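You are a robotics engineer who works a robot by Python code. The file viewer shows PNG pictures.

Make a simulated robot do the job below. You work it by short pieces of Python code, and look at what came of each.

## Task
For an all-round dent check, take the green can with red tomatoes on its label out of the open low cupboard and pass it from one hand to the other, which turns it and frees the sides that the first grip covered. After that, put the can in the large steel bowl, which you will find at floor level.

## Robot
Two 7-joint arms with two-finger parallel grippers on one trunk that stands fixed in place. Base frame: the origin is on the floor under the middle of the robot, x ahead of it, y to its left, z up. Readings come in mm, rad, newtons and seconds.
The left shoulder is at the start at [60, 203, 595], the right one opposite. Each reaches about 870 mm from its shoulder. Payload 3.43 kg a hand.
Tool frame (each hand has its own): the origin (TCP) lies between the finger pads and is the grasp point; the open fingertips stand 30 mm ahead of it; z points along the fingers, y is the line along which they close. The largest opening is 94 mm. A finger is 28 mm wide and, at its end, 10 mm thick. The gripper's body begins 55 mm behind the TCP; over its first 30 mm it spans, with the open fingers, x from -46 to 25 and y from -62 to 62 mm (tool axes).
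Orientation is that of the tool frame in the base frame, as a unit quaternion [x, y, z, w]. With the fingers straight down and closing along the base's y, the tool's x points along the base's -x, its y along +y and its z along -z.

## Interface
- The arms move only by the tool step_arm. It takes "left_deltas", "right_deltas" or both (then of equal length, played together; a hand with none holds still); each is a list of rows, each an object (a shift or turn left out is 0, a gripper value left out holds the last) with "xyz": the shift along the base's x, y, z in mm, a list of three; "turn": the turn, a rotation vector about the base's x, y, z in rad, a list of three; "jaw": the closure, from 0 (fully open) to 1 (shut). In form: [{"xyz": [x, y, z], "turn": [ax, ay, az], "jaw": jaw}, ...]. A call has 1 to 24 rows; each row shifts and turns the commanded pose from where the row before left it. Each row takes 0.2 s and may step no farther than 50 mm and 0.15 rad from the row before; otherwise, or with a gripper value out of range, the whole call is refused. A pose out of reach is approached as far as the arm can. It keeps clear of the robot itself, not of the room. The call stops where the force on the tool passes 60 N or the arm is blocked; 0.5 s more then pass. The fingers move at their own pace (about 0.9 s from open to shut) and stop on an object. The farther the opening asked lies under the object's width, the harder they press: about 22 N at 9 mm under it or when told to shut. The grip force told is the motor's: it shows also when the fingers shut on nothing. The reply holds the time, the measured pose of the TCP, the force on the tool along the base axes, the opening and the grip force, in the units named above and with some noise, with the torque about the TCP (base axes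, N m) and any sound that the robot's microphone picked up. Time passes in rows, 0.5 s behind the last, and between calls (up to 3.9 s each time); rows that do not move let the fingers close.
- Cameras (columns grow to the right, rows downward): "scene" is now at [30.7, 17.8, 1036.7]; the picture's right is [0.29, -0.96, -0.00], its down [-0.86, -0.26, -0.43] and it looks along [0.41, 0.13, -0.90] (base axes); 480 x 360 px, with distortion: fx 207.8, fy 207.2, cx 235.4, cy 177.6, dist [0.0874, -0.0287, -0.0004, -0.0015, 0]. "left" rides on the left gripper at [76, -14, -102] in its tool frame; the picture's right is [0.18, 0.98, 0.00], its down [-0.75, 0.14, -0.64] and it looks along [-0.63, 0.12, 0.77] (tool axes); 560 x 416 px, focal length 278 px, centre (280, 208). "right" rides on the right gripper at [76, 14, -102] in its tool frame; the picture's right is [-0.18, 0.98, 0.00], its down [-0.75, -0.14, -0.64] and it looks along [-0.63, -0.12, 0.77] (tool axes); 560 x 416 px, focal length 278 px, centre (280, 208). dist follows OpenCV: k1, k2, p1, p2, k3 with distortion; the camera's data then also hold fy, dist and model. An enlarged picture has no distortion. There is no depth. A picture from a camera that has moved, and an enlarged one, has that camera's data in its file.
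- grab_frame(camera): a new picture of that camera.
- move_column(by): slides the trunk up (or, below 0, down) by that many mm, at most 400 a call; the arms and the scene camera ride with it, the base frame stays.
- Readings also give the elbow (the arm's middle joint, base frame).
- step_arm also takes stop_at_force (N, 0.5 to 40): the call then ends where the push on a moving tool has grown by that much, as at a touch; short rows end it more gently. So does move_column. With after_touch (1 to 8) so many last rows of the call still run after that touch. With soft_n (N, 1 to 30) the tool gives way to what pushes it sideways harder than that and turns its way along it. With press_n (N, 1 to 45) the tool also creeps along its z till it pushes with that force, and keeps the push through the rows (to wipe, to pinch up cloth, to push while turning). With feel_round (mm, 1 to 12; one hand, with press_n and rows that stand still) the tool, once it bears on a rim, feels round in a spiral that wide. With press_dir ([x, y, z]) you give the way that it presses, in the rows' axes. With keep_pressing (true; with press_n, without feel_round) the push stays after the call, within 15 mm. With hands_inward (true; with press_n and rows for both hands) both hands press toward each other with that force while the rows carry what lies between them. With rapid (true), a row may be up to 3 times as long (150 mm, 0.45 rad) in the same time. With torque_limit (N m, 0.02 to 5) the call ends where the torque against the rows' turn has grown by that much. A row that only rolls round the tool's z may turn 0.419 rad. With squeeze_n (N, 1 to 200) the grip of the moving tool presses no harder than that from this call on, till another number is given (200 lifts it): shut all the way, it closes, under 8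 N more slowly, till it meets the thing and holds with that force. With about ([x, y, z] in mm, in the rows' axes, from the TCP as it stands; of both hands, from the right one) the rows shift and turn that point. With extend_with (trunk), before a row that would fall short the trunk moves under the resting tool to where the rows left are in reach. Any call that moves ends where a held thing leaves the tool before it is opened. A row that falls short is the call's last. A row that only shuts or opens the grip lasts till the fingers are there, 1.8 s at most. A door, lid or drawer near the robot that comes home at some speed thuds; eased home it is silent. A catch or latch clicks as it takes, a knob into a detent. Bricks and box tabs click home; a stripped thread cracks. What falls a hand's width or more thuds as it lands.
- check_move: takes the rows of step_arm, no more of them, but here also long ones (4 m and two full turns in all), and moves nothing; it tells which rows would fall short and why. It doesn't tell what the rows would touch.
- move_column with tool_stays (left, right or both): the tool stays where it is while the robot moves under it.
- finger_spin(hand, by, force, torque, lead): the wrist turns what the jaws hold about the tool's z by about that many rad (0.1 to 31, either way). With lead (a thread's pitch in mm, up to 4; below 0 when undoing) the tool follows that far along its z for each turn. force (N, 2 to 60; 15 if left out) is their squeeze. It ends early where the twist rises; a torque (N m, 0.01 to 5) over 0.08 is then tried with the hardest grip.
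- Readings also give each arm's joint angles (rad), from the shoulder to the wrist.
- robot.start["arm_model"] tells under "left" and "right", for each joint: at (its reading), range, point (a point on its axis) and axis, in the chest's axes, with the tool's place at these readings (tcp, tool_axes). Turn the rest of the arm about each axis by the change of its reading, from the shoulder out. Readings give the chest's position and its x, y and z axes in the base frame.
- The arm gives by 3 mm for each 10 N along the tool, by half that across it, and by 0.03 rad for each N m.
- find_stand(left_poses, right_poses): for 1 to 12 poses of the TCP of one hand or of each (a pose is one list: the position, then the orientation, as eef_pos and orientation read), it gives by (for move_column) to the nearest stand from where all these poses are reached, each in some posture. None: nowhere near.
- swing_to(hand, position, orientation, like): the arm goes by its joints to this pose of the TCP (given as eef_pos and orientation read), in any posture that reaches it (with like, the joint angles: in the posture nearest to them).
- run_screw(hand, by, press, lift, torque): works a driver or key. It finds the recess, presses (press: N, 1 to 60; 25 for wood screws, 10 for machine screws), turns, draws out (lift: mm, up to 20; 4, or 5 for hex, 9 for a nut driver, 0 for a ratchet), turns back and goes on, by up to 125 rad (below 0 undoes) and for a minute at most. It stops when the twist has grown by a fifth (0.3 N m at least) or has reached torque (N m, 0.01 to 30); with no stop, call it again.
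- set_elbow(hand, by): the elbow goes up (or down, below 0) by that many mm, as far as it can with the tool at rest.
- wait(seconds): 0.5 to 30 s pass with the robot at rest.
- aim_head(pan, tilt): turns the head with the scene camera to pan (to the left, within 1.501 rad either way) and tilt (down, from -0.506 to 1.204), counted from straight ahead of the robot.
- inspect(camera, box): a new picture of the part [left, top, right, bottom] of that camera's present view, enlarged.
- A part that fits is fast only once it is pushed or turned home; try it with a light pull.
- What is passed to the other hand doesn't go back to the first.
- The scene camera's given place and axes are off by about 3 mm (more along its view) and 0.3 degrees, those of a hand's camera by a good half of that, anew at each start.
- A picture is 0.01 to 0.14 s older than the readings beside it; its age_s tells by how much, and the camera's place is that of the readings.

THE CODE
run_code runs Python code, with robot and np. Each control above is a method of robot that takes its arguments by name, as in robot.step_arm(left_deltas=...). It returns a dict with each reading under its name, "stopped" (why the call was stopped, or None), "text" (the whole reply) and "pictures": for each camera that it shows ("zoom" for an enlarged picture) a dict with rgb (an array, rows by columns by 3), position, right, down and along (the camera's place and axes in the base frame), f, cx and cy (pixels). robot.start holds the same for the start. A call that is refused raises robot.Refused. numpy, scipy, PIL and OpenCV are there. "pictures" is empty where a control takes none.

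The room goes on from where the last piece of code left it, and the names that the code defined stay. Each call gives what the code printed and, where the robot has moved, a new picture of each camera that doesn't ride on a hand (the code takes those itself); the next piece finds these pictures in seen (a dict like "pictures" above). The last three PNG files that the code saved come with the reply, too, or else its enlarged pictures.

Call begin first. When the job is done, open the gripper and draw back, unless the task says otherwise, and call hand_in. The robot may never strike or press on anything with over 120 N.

Request:
begin()

```text
The code runs in /workdir/runs/start0.
time_s: 0.0
left_eef_pos: [469.8, 358.0, 681.7]
left_orientation: [0.0, 1.0, 0.0, -0.001]
left_ft_force: [-0.5, 1.0, -0.8]
left_wrist_torque: [-0.02, 0.0, 0.0]
left_finger_gap: 94.2
left_gripper_force: 0.0
left_joint angles: [0.119, 0.166, 0.007, 1.531, -0.353, 1.414, -0.061]
left_elbow: [150.2, 327.2, 903.6]
right_eef_pos: [387.5, -415.9, 722.3]
right_orientation: [0.0, 1.0, 0.0, 0.0]
right_ft_force: [-0.1, 0.5, 0.5]
right_wrist_torque: [0.0, -0.01, -0.03]
right_finger_gap: 94.1
right_gripper_force: 0.0
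right_joint angles: [0.25, -0.045, -0.005, 1.597, -0.339, 1.503, -0.246]
right_elbow: [77.9, -327.2, 916.9]
trunk travel left (down, up): [-150.0, 100.0]
chest position: [1.9, -0.4, 593.9]
chest axes: [[1.0, -0.0002, -0.0018], [0.0002, 1.0, 0.0001], [0.0018, -0.0001, 1.0]]
head pan, tilt: [0.295, 1.124]
at 0 s; pictures: scene
```

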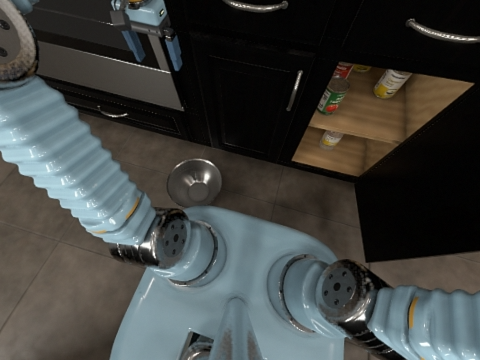

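```python
import numpy as np, json
from PIL import Image
print(robot.start.keys())
print(robot.start['arm_model'])
print({k:v for k,v in robot.start['pictures']['scene'].items() if k!='rgb'})
r=robot.inspect(camera='scene',box=[280,40,480,190])
Image.fromarray(r['pictures']['zoom']['rgb']).save('z1.png')
print({k:v for k,v in r['pictures']['zoom'].items() if k!='rgb'})
for c in ['left','right']:
    r=robot.grab_frame(camera=c)
    Image.fromarray(r['pictures'][c]['rgb']).save(c+'.png')
print(r['text'])
```

```text
dict_keys(['stopped', 'text', 'time_s', 'left_eef_pos', 'left_orientation', 'left_ft_force', 'left_wrist_torque', 'left_finger_gap', 'left_gripper_force', 'left_joint angles', 'left_elbow', 'right_eef_pos', 'right_orientation', 'right_ft_force', 'right_wrist_torque', 'right_finger_gap', 'right_gripper_force', 'right_joint angles', 'right_elbow', 'trunk travel left (down, up)', 'chest position', 'chest axes', 'head pan, tilt', 'pictures', 'arm_model'])
{'left': {'at': [0.11798, 0.16616, 0.00681, 1.531, -0.35325, 1.41319, -0.06109], 'range': [[-2.25147, 2.25147], [-1.46608, 2.05949], [-2.56563, 2.56563], [0.03491, 2.56563], [-2.86234, 2.86234], [-2.00713, 2.00713], [-3.00197, 3.00197]], 'point': [[59.2, 147.4, -150.9], [58.9, 202.9, 1.2], [75.6, 239.6, 95.9], [150.5, 326.9, 309.9], [255.0, 346.0, 328.1], [467.4, 358.9, 294.9], [467.6, 358.9, 224.9]], 'axis': [[-0.0017, 0.343, 0.9394], [-0.1171, 0.9328, -0.3408], [-0.1625, -0.3566, -0.92], [-0.1105, 0.9331, -0.3421], [-0.9862, -0.0601, 0.1544], [-0.0609, 0.9981, -0.0003], [-0.0027, 0.0001, 1.0]], 'slides': [False, False, False, False, False, False, False], 'tcp': [468.0, 358.9, 89.9], 'tool_axes': [[-1.0, 0.0002, -0.0027], [0.0002, 1.0, -0.0001], [0.0027, -0.0001, -1.0]]}, 'right': {'at': [0.24871, -0.04555, -0.00471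, 1.59645, -0.33912, 1.50255, -0.24539], 'range': [[-2.25147, 2.25147], [-1.46608, 2.05949], [-2.56563, 2.56563], [0.03491, 2.56563], [-2.86234, 2.86234], [-2.00713, 2.00713], [-3.00197, 3.00197]], 'point': [[59.2, -147.3, -150.9], [58.9, -202.8, 1.2], [54.2, -236.9, 98.2], [78.5, -325.8, 323.0], [175.8, -362.8, 350.8], [384.4, -415.0, 336.6], [384.6, -415.0, 266.6]], 'axis': [[0.0017, 0.3428, -0.9394], [0.2456, 0.9105, 0.3327], [-0.0459, -0.3319, 0.9422], [0.2502, 0.9093, 0.3325], [0.968, -0.2423, -0.0656], [0.2429, 0.97, 0.0006], [0.0027, -0.0001, -1.0]], 'slides': [False, False, False, False, False, False, False], 'tcp': [384.9, -415.0, 131.6], 'tool_axes': [[-1.0, 0.0, -0.0027], [0.0, 1.0, -0.0001], [0.0027, -0.0001, -1.0]]}}
{'position': array([  30.7,   17.8, 1036.7]), 'right': array([ 2.913e-01, -9.566e-01, -6.000e-04]), 'down': array([-0.8633, -0.2626, -0.4309]), 'along': array([ 0.4121,  0.1261, -0.9024]), 'f': 207.8, 'cx': 235.4, 'cy': 177.6, 'fy': 207.2, 'dist': array([ 0.0874, -0.0287, -0.0004, -0.0015,  0.    ]), 'model': 'radial', 'age_s': 0.036}
{'position': array([  30.7,   17.8, 1036.7]), 'right': array([ 2.913e-01, -9.566e-01, -6.000e-04]), 'down': array([-0.8633, -0.2626, -0.4309]), 'along': array([ 0.4121,  0.1261, -0.9024]), 'f': 510.6, 'cx': -97.1, 'cy': 327.8, 'age_s': 0.036}
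taken
at 0 s; pictures: z1.png, left.png, right.png
```

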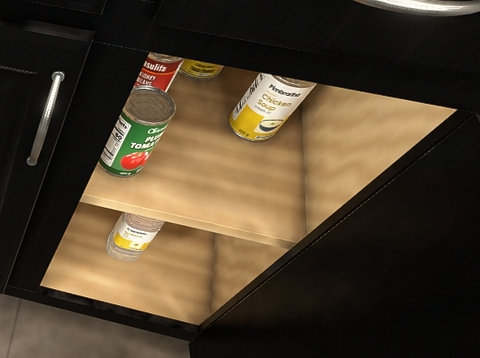

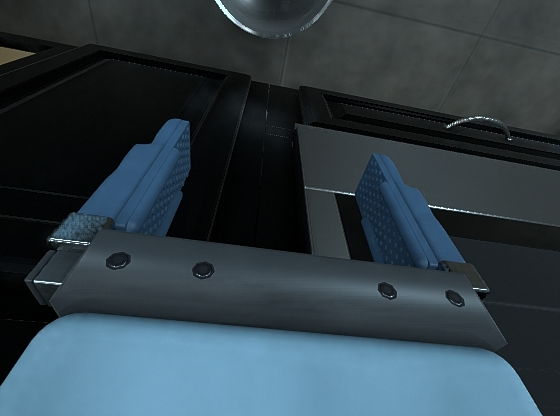

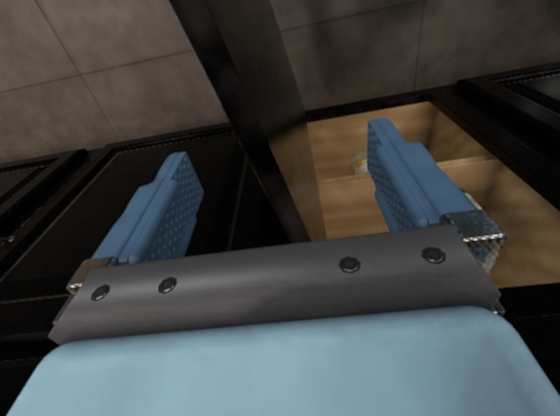

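```python
import cv2
from scipy.spatial.transform import Rotation as Rot
np.set_printoptions(precision=3,suppress=True,linewidth=160)
def ray(p,u,v):
    if 'dist' in p and p.get('dist') is not None:
        K=np.array([[p['f'],0,p['cx']],[0,p.get('fy',p['f']),p['cy']],[0,0,1]])
        x,y=cv2.undistortPoints(np.array([[[u,v]]],float),K,np.array(p['dist']))[0,0]
    else:
        x=(u-p['cx'])/p['f']; y=(v-p['cy'])/p.get('fy',p['f'])
    d=np.array(p['along'])+x*np.array(p['right'])+y*np.array(p['down'])
    return np.array(p['position'],float),d/np.linalg.norm(d)
def hit(p,u,v,axis,val):
    o,d=ray(p,u,v); t=(val-o[axis])/d[axis]; return o+t*d
def proj(p,P):
    P=np.array(P,float)-p['position']
    x=P@p['right']/(P@p['along']); y=P@p['down']/(P@p['along'])
    if 'dist' in p:
        k1,k2,p1,p2,k3=p['dist']; r2=x*x+y*y; s=1+k1*r2+k2*r2*r2+k3*r2**3
        x,y=x*s+2*p1*x*y+p2*(r2+2*x*x), y*s+p1*(r2+2*y*y)+2*p2*x*y
    return np.array([p['cx']+p['f']*x,p['cy']+p.get('fy',p['f'])*y])
def tri(obs):
    A=np.zeros((3,3));b=np.zeros(3);R=[]
    for p,u,v in obs:
        o,d=ray(p,u,v);M=np.eye(3)-np.outer(d,d);A+=M;b+=M@o;R.append((o,M))
    X=np.linalg.solve(A,b)
    return X,[round(float(np.linalg.norm(M@(X-o))),1) for o,M in R]
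def save(p,name,scale=1,gamma=1.0):
    a=p['rgb'].astype(float)/255
    a=(a**gamma*255).astype(np.uint8)
    im=Image.fromarray(a)
    if scale!=1: im=im.resize((int(im.width*scale),int(im.height*scale)),Image.LANCZOS)
    im.save(name)
def grab(c): return robot.grab_frame(camera=c)['pictures'][c]
def zoom(c,box): return robot.inspect(camera=c,box=box)['pictures']['zoom']
S0=robot.start['pictures']['scene']
Z0=zoom('scene',[280,40,480,190])
L0=grab('left');R0=grab('right')
ZB0=zoom('scene',[145,145,245,220]); save(ZB0,'zb.png',2,0.7)
r=robot.aim_head(pan=-0.45,tilt=0.85)
print(r['text'])
S1=grab('scene'); save(S1,'s1.png',2,0.55)
save(S0,'s0.png',2,0.55)
```

```text
time_s: 1.5
left_eef_pos: [469.6, 357.6, 681.3]
left_orientation: [0.0, 1.0, 0.0, -0.001]
left_ft_force: [-0.3, -0.4, 0.0]
left_wrist_torque: [-0.04, -0.01, -0.01]
left_finger_gap: 94.2
left_gripper_force: 0.1
left_joint angles: [0.117, 0.166, 0.007, 1.532, -0.354, 1.412, -0.059]
left_elbow: [150.2, 327.2, 903.6]
right_eef_pos: [387.1, -415.9, 722.5]
right_orientation: [0.0, 1.0, 0.0, 0.0]
right_ft_force: [-0.3, -0.3, -0.7]
right_wrist_torque: [0.0, 0.02, 0.02]
right_finger_gap: 94.1
right_gripper_force: 0.1
right_joint angles: [0.25, -0.045, -0.005, 1.597, -0.339, 1.504, -0.246]
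right_elbow: [77.9, -327.2, 916.9]
trunk travel left (down, up): [-150.0, 100.0]
chest position: [1.9, -0.4, 593.9]
chest axes: [[1.0, 0.0, -0.0018], [0.0, 1.0, 0.0001], [0.0018, -0.0001, 1.0]]
head pan, tilt: [-0.45, 0.852]
at 2 s; pictures: scene, zb.png, s1.png, s0.png
```

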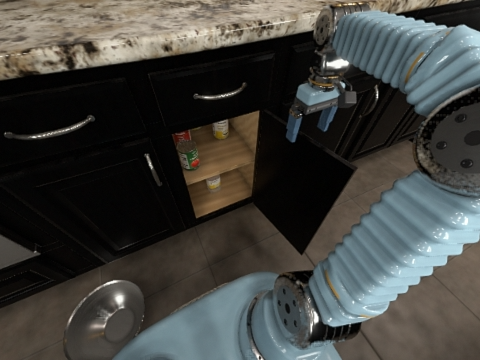

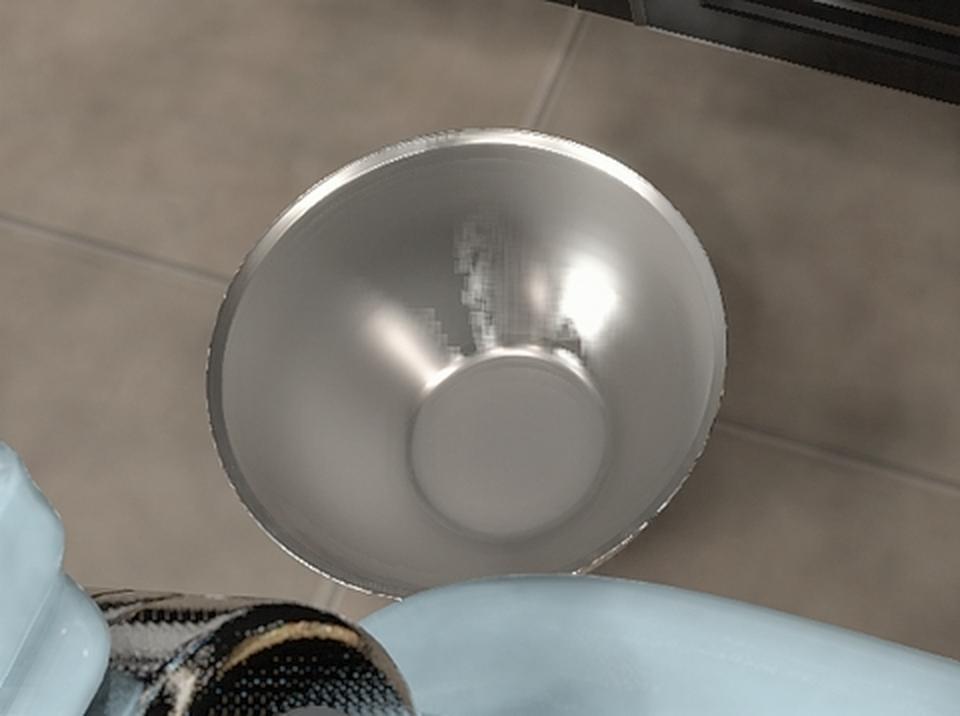

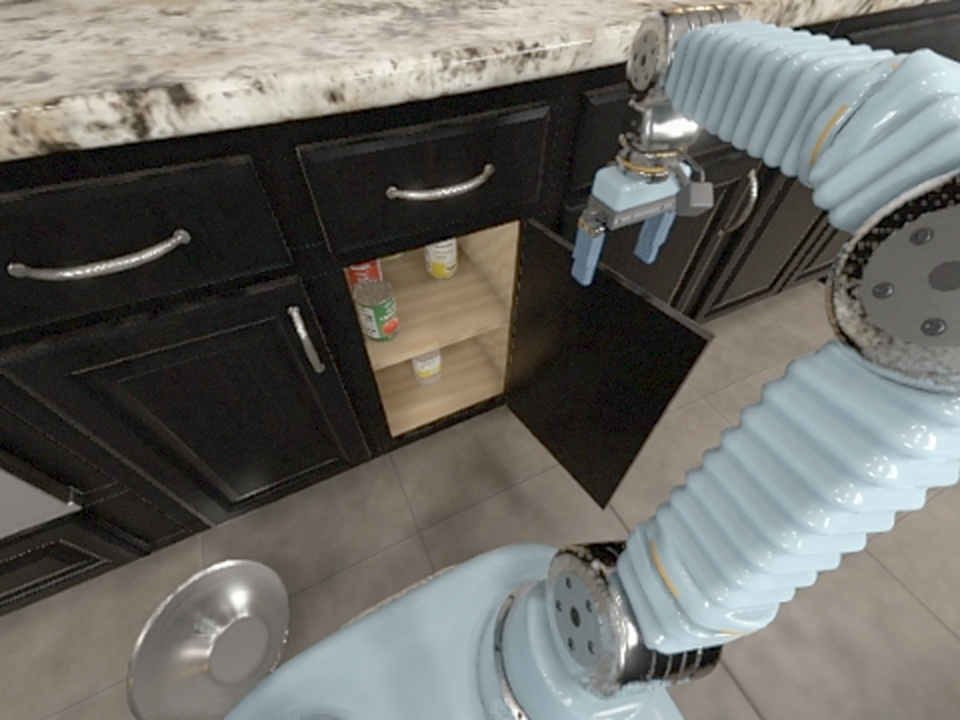

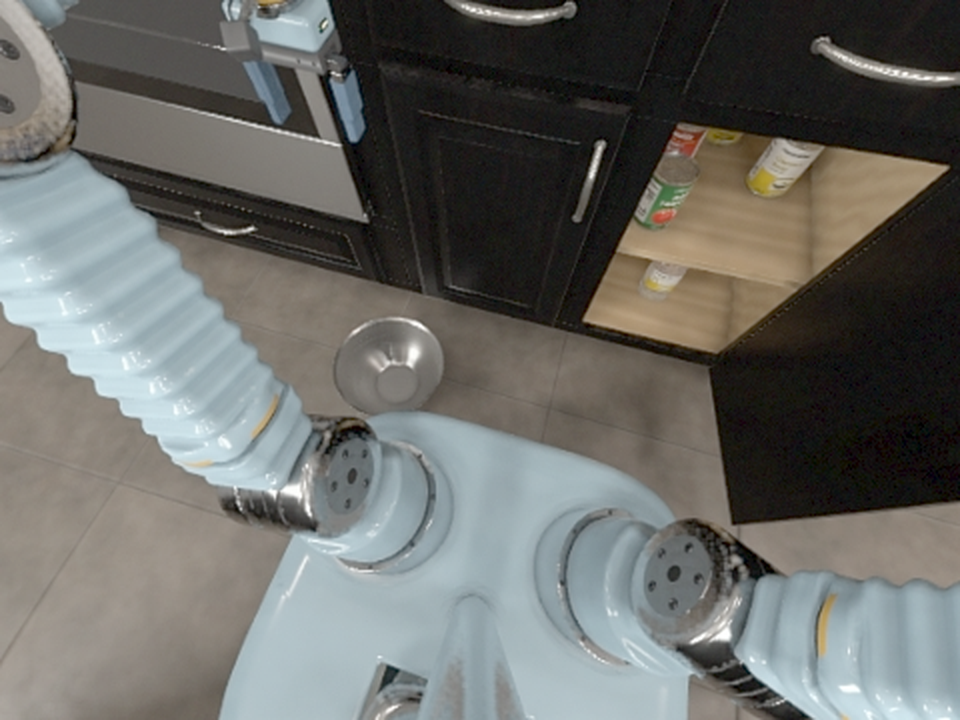

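```python
print({k:v for k,v in S1.items() if k!='rgb'})
print({k:v for k,v in R0.items() if k!='rgb'})
print('BL',tri([(S0,292,160),(S1,196,218.5),(R0,430,101)]))
print('door bottom tip',tri([(S0,367,262),(S1,302.5,253)]))
for z in (0,50,100): print(z,hit(S0,367,262,2,z),hit(S1,302.5,253,2,z))
print('bowl bottom',hit(ZB0,255,222,2,3))
for nm,(u,v) in dict(cabbase=(250,155),).items(): print(hit(S0,u,v,2,0))
Z1=zoom('scene',[150,95,280,230]); save(Z1,'z1.png',2,0.6)
save(R0,'r0.png',2,0.6); save(L0,'l0.png',2,0.6)
print({k:v for k,v in Z1.items() if k!='rgb'},Z1['rgb'].shape)
```

```text
{'position': array([  42.3,  -34.1, 1055.8]), 'right': array([-0.435, -0.901,  0.001]), 'down': array([-0.679,  0.327, -0.658]), 'along': array([ 0.592, -0.286, -0.753]), 'f': 207.8, 'cx': 235.4, 'cy': 177.6, 'fy': 207.2, 'dist': array([ 0.087, -0.029, -0.   , -0.002,  0.   ]), 'model': 'radial', 'age_s': 0.03}
{'position': array([ 311.2, -400.7,  825.4]), 'right': array([0.185, 0.983, 0.   ]), 'down': array([ 0.754, -0.142,  0.641]), 'along': array([ 0.63 , -0.118, -0.767]), 'f': 277.7, 'cx': 280.0, 'cy': 208.0, 'age_s': 0.034}
BL (array([600.748, -91.554, 154.161]), [5.0, 6.1, 1.3])
door bottom tip (array([ 247.884, -473.537,  101.2  ]), [1.7, 1.7])
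0 [ 273.176 -526.192    0.   ] [ 267.888 -520.626    0.   ]
50 [ 261.481 -499.955   50.   ] [ 257.205 -497.586   50.   ]
100 [ 249.787 -473.718  100.   ] [ 246.522 -474.545  100.   ]
bowl bottom [367.433 324.862   3.   ]
[668.805 123.902   0.   ]
{'position': array([  42.3,  -34.1, 1055.8]), 'right': array([-0.435, -0.901,  0.001]), 'down': array([-0.679,  0.327, -0.658]), 'along': array([ 0.592, -0.286, -0.753]), 'f': 556.2, 'cx': 292.9, 'cy': 218.5, 'age_s': 0.03} (358, 480, 3)
at 2 s; pictures: z1.png, r0.png, l0.png
```

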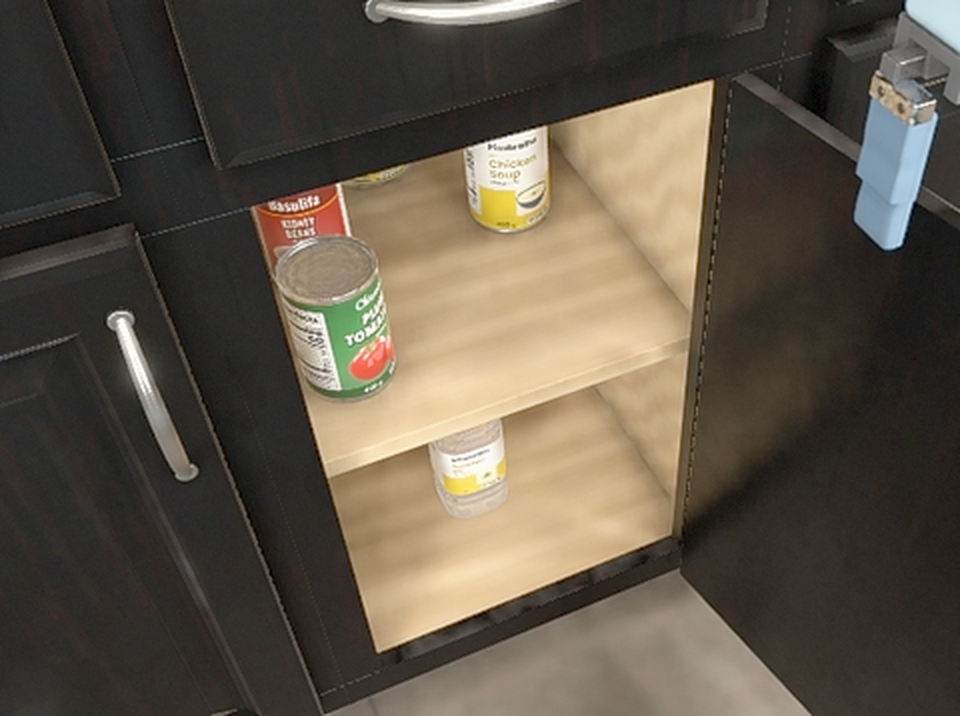

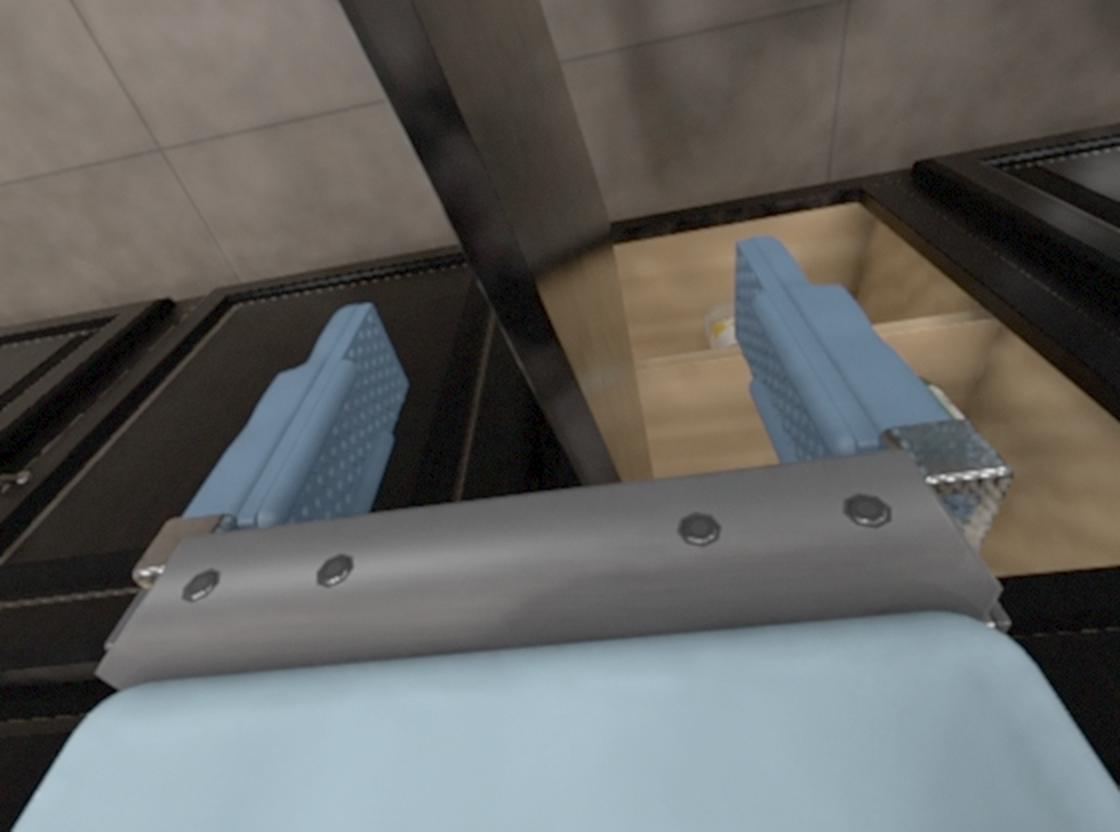

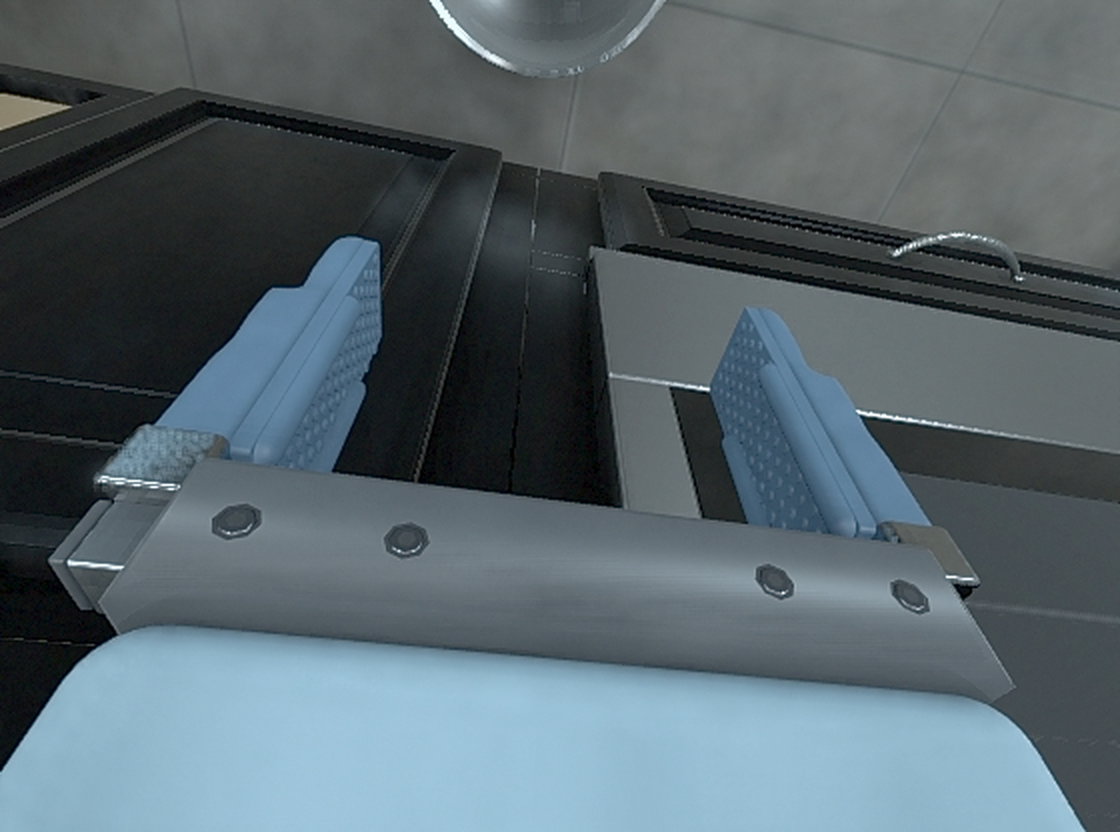

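```python
for X in (600,610):
  print('X',X)
  for nm,(u,v) in dict(TL=(251,209),TR=(714,79),BL=(376,652),BR=(673,535),shelfL=(324,463),shelfR=(690,338),doorTopHinge=(738,76),doorBot=(681,570)).items():
    print(nm,hit(Z1,u/2,v/2,0,X))
print('BL',tri([(Z1,188,326),(R0,430,101),(Z0,41,285)]))
print('BR',tri([(Z1,336.5,267.5),(R0,306,121),(Z0,199,326)]))
print('BL-left cam',tri([(Z1,188,326),(R0,430,101),(Z0,41,285),(L0,37,52.5)]))
print('can top',tri([(Z1,164,134),(Z0,150.5,104)]))
print('door top tip',hit(S1,356,168,0,248),hit(S1,356,168,1,-474))
for z in (380,390,400,410,420):
    print(z,'can base front',hit(Z1,349/2,401/2,2,z),' top',hit(Z1,164,134,2,z+110))
print('counter', hit(S1,150,62,0,575))
```

```text
X 600
TL [600.    -87.327 655.502]
TR [ 600.    -397.386  658.611]
BL [600.    -88.795 151.261]
BR [ 600.    -401.337  147.822]
shelfL [600.    -88.926 423.866]
shelfR [ 600.    -398.522  422.513]
doorTopHinge [ 600.    -416.074  655.955]
doorBot [ 600.    -415.822   76.56 ]
X 610
TL [610.    -88.281 648.324]
TR [ 610.    -403.9    651.489]
BL [610.    -89.776 135.042]
BR [ 610.    -407.922  131.541]
shelfL [610.    -89.909 412.535]
shelfR [ 610.    -405.056  411.157]
doorTopHinge [ 610.    -422.923  648.785]
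doorBot [ 610.    -422.667   59.001]
BL (array([601.128, -91.755, 154.966]), [4.2, 0.7, 3.7])
BR (array([ 584.744, -389.068,  178.51 ]), [3.1, 1.3, 1.8])
BL-left cam (array([593.019, -94.667, 171.166]), [8.3, 4.9, 2.0, 6.0])
can top (array([ 634.185, -127.631,  572.11 ]), [2.0, 2.0])
door top tip [ 248.    -478.233  660.273] [ 246.039 -474.     664.043]
380 can base front [ 694.481 -131.173  380.   ]  top [ 731.358 -144.278  490.   ]
390 can base front [ 684.831 -129.736  390.   ]  top [ 719.18  -142.331  500.   ]
400 can base front [ 675.18 -128.3   400.  ]  top [ 707.001 -140.383  510.   ]
410 can base front [ 665.53  -126.864  410.   ]  top [ 694.823 -138.436  520.   ]
420 can base front [ 655.879 -125.427  420.   ]  top [ 682.644 -136.489  530.   ]
counter [575.    -83.826 867.644]
at 2 s; pictures: none, as the robot has not moved
```

```python
from scipy.optimize import least_squares
AM=robot.start['arm_model']
ST=robot.wait(seconds=0.5)
def chest(st=None):
    st=st or ST
    return np.array(st['chest position']),np.array(st['chest axes']).T
def fk(h,q,dz=0):
    m=AM[h];R=np.eye(3);t=np.zeros(3);pts=[]
    for i in range(7):
        p=np.array(m['point'][i]);a=np.array(m['axis'][i]);a=a/np.linalg.norm(a)
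        pts.append(R@p+t)
        Ri=Rot.from_rotvec(a*(q[i]-m['at'][i])).as_matrix()
        t=R@(p-Ri@p)+t; R=R@Ri
    c,C=chest(); c=c+np.array([0,0,dz])
    P=C@(R@np.array(m['tcp'])+t)+c
    T=C@R@np.array(m['tool_axes']).T
    return P,T,np.array([C@p+c for p in pts])
def ik(h,P,T,q0,dz=0,w=3.0):
    rg=np.array(AM[h]['range'])
    def f(q):
        p,t,_=fk(h,q,dz)
        return np.r_[p-P,200*Rot.from_matrix(t@T.T).as_rotvec(),w*(q-q0)]
    s=least_squares(f,np.clip(q0,rg[:,0]+.06,rg[:,1]-.06),bounds=(rg[:,0]+.05,rg[:,1]-.05))
    return s.x,np.linalg.norm(s.fun[:6])
def frame(z,x):
    z=np.array(z,float);z/=np.linalg.norm(z);x=np.array(x,float);x-=z*(x@z);x/=np.linalg.norm(x)
    return np.c_[x,np.cross(z,x),z]
def quat(T): return Rot.from_matrix(T).as_quat().tolist()
def side(yaw,pitch=0,up=1):
    y=np.radians(yaw);p=np.radians(pitch)
    return frame([np.cos(y)*np.cos(p),np.sin(y)*np.cos(p),-np.sin(p)],[0,0,up])
qR=np.array(ST['right_joint angles']);qL=np.array(ST['left_joint angles'])
print(fk('right',qR)[0],ST['right_eef_pos']); print(fk('right',qR)[2])
rng=np.random.default_rng(0)
for up in (1,-1):
  for P in ([680,-136,465],[480,-230,480]):
    print('up',up,P)
    for q7 in (-2.5,0,2.5):
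        q0=qR.copy();q0[6]=q7;q0[5]=-0.5;q0[4]=0;q0[1]=0.5
        q,e=ik('right',np.array(P),side(25,0,up),q0)
        print(q,round(e,1),'elbow',fk('right',q)[2][3])
```

```text
[ 386.533 -415.678  724.23 ] [387.2, -415.9, 722.4]
[[  60.828 -147.685  442.879]
 [  60.802 -203.2    594.974]
 [  56.333 -237.318  691.978]
 [  81.155 -326.306  916.687]
 [ 178.506 -363.426  944.147]
 [ 387.    -415.854  929.231]
 [ 386.869 -415.794  859.231]]
up 1 [680, -136, 465]
[-0.237  1.023 -0.484  1.863 -0.478 -1.328 -2.952] 0.1 elbow [ 365.867 -202.03   756.219]
[ 0.457  0.996  0.394  1.863  2.464  0.974 -0.384] 0.3 elbow [ 341.836 -372.599  701.715]
[ 0.331  0.962  0.235  1.863 -0.654 -1.047  2.864] 0.1 elbow [ 348.925 -345.138  721.105]
up 1 [480, -230, 480]
[-0.307  0.983 -0.934  2.483 -0.71  -1.957 -2.952] 4.9 elbow [ 353.349 -203.998  777.948]
[ 0.856  0.693  0.315  2.482  2.144  1.26  -0.436] 0.3 elbow [ 230.518 -453.616  760.974]
[ 0.641  0.666  0.088  2.482 -0.979 -1.383  2.788] 0.1 elbow [ 255.465 -420.764  778.931]
up -1 [680, -136, 465]
[ 1.025  1.65   1.303  1.863 -0.3   -0.454 -1.66 ] 0.1 elbow [ 268.017 -447.453  466.636]
[ 0.189  0.944  0.056  1.863 -0.623 -1.122 -0.163] 0.1 elbow [ 355.242 -312.844  737.636]
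[-0.488  1.197 -0.831  1.863 -0.323 -1.447  0.475] 0.1 elbow [ 363.509 -115.856  735.694]
up -1 [480, -230, 480]
[ 1.023  0.741  0.496  2.483 -0.999 -1.154 -0.512] 0.2 elbow [ 208.552 -478.775  740.903]
[ 0.543  0.663 -0.017  2.482 -0.969 -1.436 -0.317] 0.1 elbow [ 265.991 -405.074  785.269]
[ 0.052  0.756 -0.54   2.482 -0.881 -1.717 -0.105] 0.2 elbow [ 317.65  -311.719  798.245]
at 2 s; pictures: scene
```

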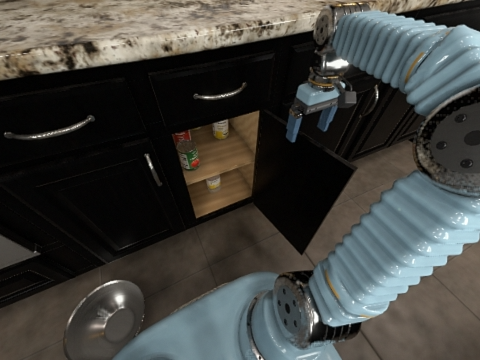

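```python
def upd(r):
    global ST
    ST=r; return r
def pose(h): return np.array(ST[h+'_eef_pos']),Rot.from_quat(ST[h+'_orientation']).as_matrix()
def joints(h): return np.array(ST[h+'_joint angles'])
def brief(r=None,hs=('left','right')):
    r=r or ST
    print('t',r['time_s'],'stopped',r['stopped'],'chest',r['chest position'])
    for h in hs:
        T=Rot.from_quat(r[h+'_orientation']).as_matrix()
        print(' ',h,r[h+'_eef_pos'],'z',T[:,2],'x',T[:,0],'F',r[h+'_ft_force'],'M',r[h+'_wrist_torque'],'gap',r[h+'_finger_gap'],'gf',r[h+'_gripper_force'],'\n     q',r[h+'_joint angles'],'elb',r[h+'_elbow'])
    for l in r['text'].split('\n'):
        if 'sound' in l.lower() or 'short' in l.lower() or 'heard' in l.lower(): print('  !!',l)
def rows(h,P=None,T=None,mm=25,rad=0.1,n=None):
    p,t=pose(h)
    d=np.zeros(3) if P is None else np.array(P,float)-p
    w=np.zeros(3) if T is None else Rot.from_matrix(T@t.T).as_rotvec()
    n=n or max(1,int(np.ceil(max(np.linalg.norm(d)/mm,np.linalg.norm(w)/rad))))
    return [{'xyz':(d/n).tolist(),'turn':(w/n).tolist()} for _ in range(n)]
def move(h,P=None,T=None,mm=25,rad=0.1,**kw):
    rs=rows(h,P,T,mm,rad)
    for i in range(0,len(rs),24):
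        r=upd(robot.step_arm(**{h+'_deltas':rs[i:i+24]},**kw))
        if r['stopped']: break
    return r
def check(h,P=None,T=None,mm=25,rad=0.1):
    rs=rows(h,P,T,mm,rad)
    if len(rs)>24: rs=rows(h,P,T,n=24)
    print(robot.check_move(**{h+'_deltas':rs})['text'])
# simple obstacle model
def boxd(p,lo,hi):
    return np.linalg.norm(np.maximum(np.maximum(np.array(lo)-p,p-np.array(hi)),0),axis=-1)
dA=np.array([600,-416.]);dB=np.array([246,-474.]);du=(dB-dA)/np.linalg.norm(dB-dA);dn=np.array([du[1],-du[0]])
if dn[1]>0: dn=-dn
def obst(p):
    p=np.atleast_2d(p)
    loc=np.c_[(p[:,:2]-dA)@du,(p[:,:2]-dA)@dn,p[:,2]]
    return dict(door=boxd(loc,[0,0,80],[360,55,665]),
      leftcab=boxd(p,[578,-55,80],[1200,1500,870]),lframe=boxd(p,[598,-90,80],[622,-50,870]),
      handle=boxd(p,[540,-40,500],[600,20,680]),
      top=boxd(p,[578,-900,655],[1200,100,870]),drh=boxd(p,[545,-330,720],[600,300,800]),
      counter=boxd(p,[555,-1500,865],[1200,1500,915]),shelf=boxd(p,[605,-420,400],[1200,-60,424]),floor=p[:,2])
GP=np.array([[x,y,z] for x in(-14,14) for y in(-60,60) for z in(30,-20)]+[[x,y,z] for x in(-46,25) for y in(-62,62) for z in(-55,-85)]+[[x,y,z] for x in(55,100) for y in(-40,40) for z in(-80,-130)],float)
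def clear(h,q,dz=0):
    P,T,J=fk(h,q,dz)
    arm=np.vstack([np.linspace(J[1],J[3],8),np.linspace(J[3],J[4],3),np.linspace(J[4],J[5],6),np.linspace(J[5],P-100*T[:,2],4)])
    a=obst(arm);g=obst(P+GP@T.T)
    ka=min(a,key=lambda k:a[k].min());kg=min(g,key=lambda k:g[k].min())
    return f"tcp {P.round()} elb {J[3].round()} wr {J[5].round()} arm:{ka} {a[ka].min()-55:.0f} grip:{kg} {g[kg].min():.0f}"
move('right',[370,-230,715]); brief(hs=['right'])
q0=joints('right')
qv,e=ik('right',np.array([490,-215,510]),side(25,10),np.array([0.5,0.7,0.1,2.4,2.2,1.2,-0.4]));print(qv,e)
for s in np.linspace(0,1,11): print(clear('right',q0+(qv-q0)*s))
```

```text
t 4.7 stopped None chest [1.8, -0.1, 593.9]
  right [371.2, -230.6, 717.8] z [ 0.  0. -1.] x [-1.  0.  0.] F [-0.6, -0.2, 0.2] M [0.0, 0.01, -0.01] gap 94.1 gf 0.0 
     q [0.03, -0.101, 0.276, 1.864, -0.314, 1.466, 0.29] elb [63.0, -313.4, 924.1]
[ 0.512  0.454  0.1    2.516  2.309  1.106 -0.225] 3.6241070324651092
tcp [ 370. -231.  719.] elb [  61. -312.  923.] wr [ 370. -231.  924.] arm:drh 121 grip:drh 129
tcp [ 356. -189.  685.] elb [  81. -314.  921.] wr [ 389. -240.  881.] arm:counter 111 grip:drh 127
tcp [ 347. -149.  667.] elb [ 100. -317.  918.] wr [ 401. -250.  837.] arm:drh 93 grip:drh 122
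tcp [ 346. -115.  661.] elb [ 119. -321.  914.] wr [ 408. -260.  792.] arm:drh 82 grip:drh 112
tcp [358. -92. 662.] elb [ 137. -327.  908.] wr [ 408. -270.  749.] arm:drh 82 grip:drh 97
tcp [382. -81. 662.] elb [ 155. -334.  900.] wr [ 403. -280.  707.] arm:drh 88 grip:drh 83
tcp [414. -84. 657.] elb [ 171. -342.  891.] wr [ 392. -288.  668.] arm:drh 98 grip:handle 71
tcp [ 448. -103.  640.] elb [ 186. -352.  880.] wr [ 377. -295.  631.] arm:door 94 grip:drh 58
tcp [ 477. -133.  609.] elb [ 199. -362.  868.] wr [ 358. -300.  599.] arm:door 84 grip:top 44
tcp [ 494. -173.  565.] elb [ 211. -373.  855.] wr [ 335. -303.  569.] arm:door 73 grip:top 73
tcp [ 493. -216.  509.] elb [ 222. -384.  840.] wr [ 311. -303.  545.] arm:door 63 grip:shelf 91
at 5 s; pictures: scene
```

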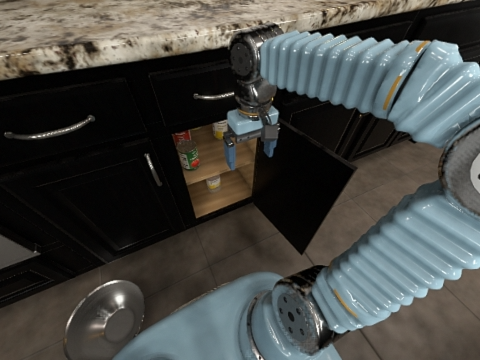

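```python
R1=grab('right'); save(R1,'r1.png',2,0.6)
def swing(h,q):
    P,T,_=fk(h,q)
    return upd(robot.swing_to(hand=h,position=P.tolist(),orientation=quat(T),like=list(map(float,q))))
qv,e=ik('right',np.array([480,-205,480]),side(28,8),np.array([0.5,0.7,0.1,2.4,2.2,1.2,-0.4]));print(qv,e)
for s in (0.2,0.4,0.6,0.8,1.0):
    q=q0+(qv-q0)*s
    print(clear('right',q))
    r=swing('right',q); brief(hs=['right'])
    if r['stopped'] or np.abs(joints('right')-q).max()>0.35: break
R2=grab('right'); save(R2,'r2.png',2,0.7)
```

```text
[ 0.551  0.583  0.089  2.516  2.241  1.211 -0.316] 0.6569727302176073
tcp [ 344. -152.  659.] elb [ 109. -318.  917.] wr [ 408. -251.  827.] arm:drh 85 grip:drh 122
t 6.0 stopped None chest [2.0, -0.2, 593.9]
  right [343.5, -152.5, 657.4] z [-0.312  0.482 -0.819] x [-0.939 -0.022  0.344] F [-0.2, -0.2, -0.2] M [0.03, 0.02, -0.04] gap 94.1 gf 0.1 
     q [0.086, 0.033, 0.188, 1.991, 0.201, 1.419, 0.169] elb [108.8, -318.9, 916.6]
tcp [352. -96. 647.] elb [ 154. -331.  902.] wr [ 416. -273.  729.] arm:drh 74 grip:drh 101
t 7.2 stopped None chest [2.0, -0.2, 593.9]
  right [352.6, -96.2, 647.6] z [-0.315  0.862 -0.398] x [-0.808 -0.023  0.589] F [-0.4, 0.3, 0.2] M [0.03, 0.01, 0.02] gap 94.1 gf 0.1 
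     q [0.178, 0.171, 0.134, 2.119, 0.714, 1.379, 0.04] elb [155.5, -325.4, 904.3]
tcp [404. -86. 637.] elb [ 194. -350.  878.] wr [ 397. -290.  639.] arm:door 96 grip:handle 81
t 8.5 stopped None chest [2.0, -0.2, 593.5]
  right [404.5, -84.8, 637.2] z [ 0.037  0.999 -0.009] x [-0.613  0.029  0.79 ] F [-0.8, -0.3, -0.4] M [0.01, -0.02, -0.03] gap 94.1 gf 0.1 
     q [0.337, 0.304, 0.155, 2.255, 1.218, 1.318, -0.066] elb [190.3, -350.5, 877.5]
tcp [ 466. -129.  584.] elb [ 226. -373.  845.] wr [ 356. -301.  563.] arm:door 70 grip:top 64
t 9.9 stopped None chest [2.1, -0.3, 593.5]
  right [465.7, -129.2, 584.1] z [0.537 0.837 0.106] x [-0.31   0.079  0.947] F [1.2, 0.1, 0.7] M [-0.02, 0.0, 0.0] gap 94.1 gf 0.0 
     q [0.438, 0.443, 0.115, 2.388, 1.735, 1.271, -0.195] elb [225.2, -372.0, 847.4]
tcp [ 481. -205.  479.] elb [ 250. -400.  806.] wr [ 302. -301.  508.] arm:door 42 grip:shelf 81
t 11.1 stopped None chest [2.1, -0.3, 594.0]
  right [480.8, -205.9, 479.2] z [ 0.872  0.468 -0.14 ] x [0.123 0.066 0.99 ] F [1.5, 0.3, 0.3] M [-0.01, 0.0, -0.01] gap 94.1 gf 0.0 
     q [0.529, 0.576, 0.063, 2.513, 2.234, 1.216, -0.3] elb [247.4, -397.1, 810.7]
at 11 s; pictures: scene, r1.png, r2.png
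```

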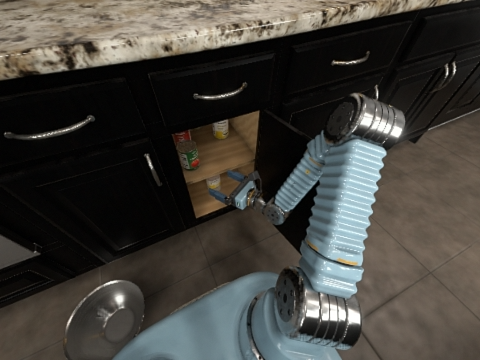

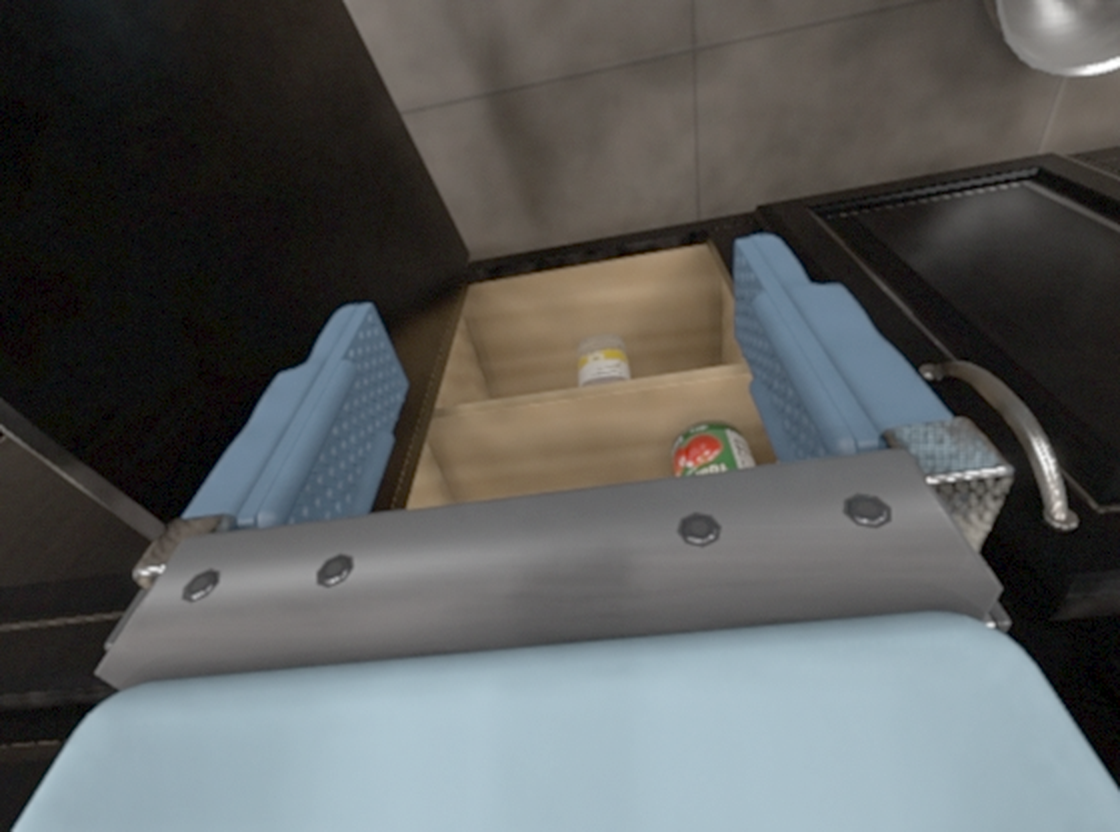

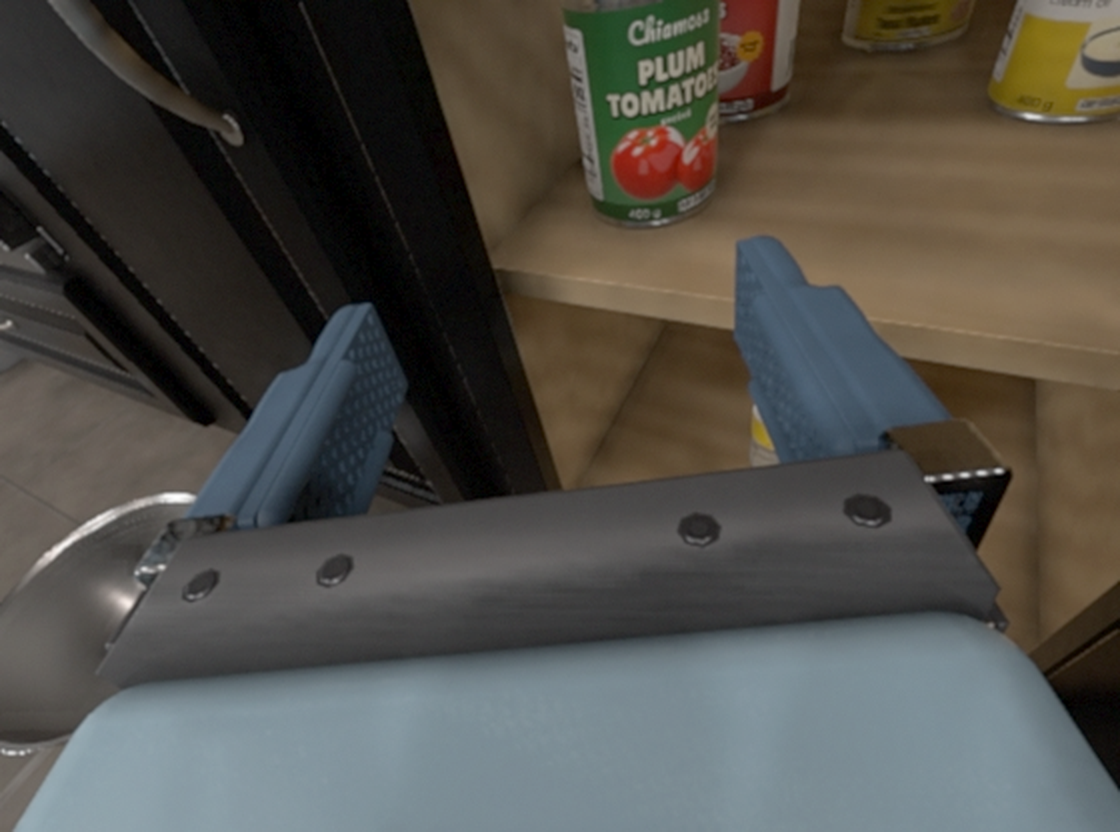

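```python
ZR2=zoom('right',[240,0,400,120])
move('right',[515,-225,520],side(25,0)); brief(hs=['right']); print(clear('right',joints('right')))
R3=grab('right'); save(R3,'r3.png',2,0.7)
save(ZR2,'zr2.png',2,0.7)
ZS=zoom('scene',[160,125,220,180]); save(ZS,'zs.png',2,0.7)
```

```text
t 12.1 stopped None chest [2.1, -0.3, 594.0]
  right [513.3, -225.8, 519.3] z [ 0.906  0.424 -0.002] x [0.001 0.002 1.   ] F [0.9, 0.4, -0.5] M [0.0, 0.0, -0.01] gap 94.1 gf 0.1 
     q [0.541, 0.543, 0.101, 2.436, 2.246, 1.281, -0.223] elb [237.1, -394.5, 815.1]
tcp [ 513. -226.  522.] elb [ 242. -395.  818.] wr [ 328. -313.  522.] arm:door 44 grip:shelf 93
at 12 s; pictures: scene, r3.png, zr2.png, zs.png
```

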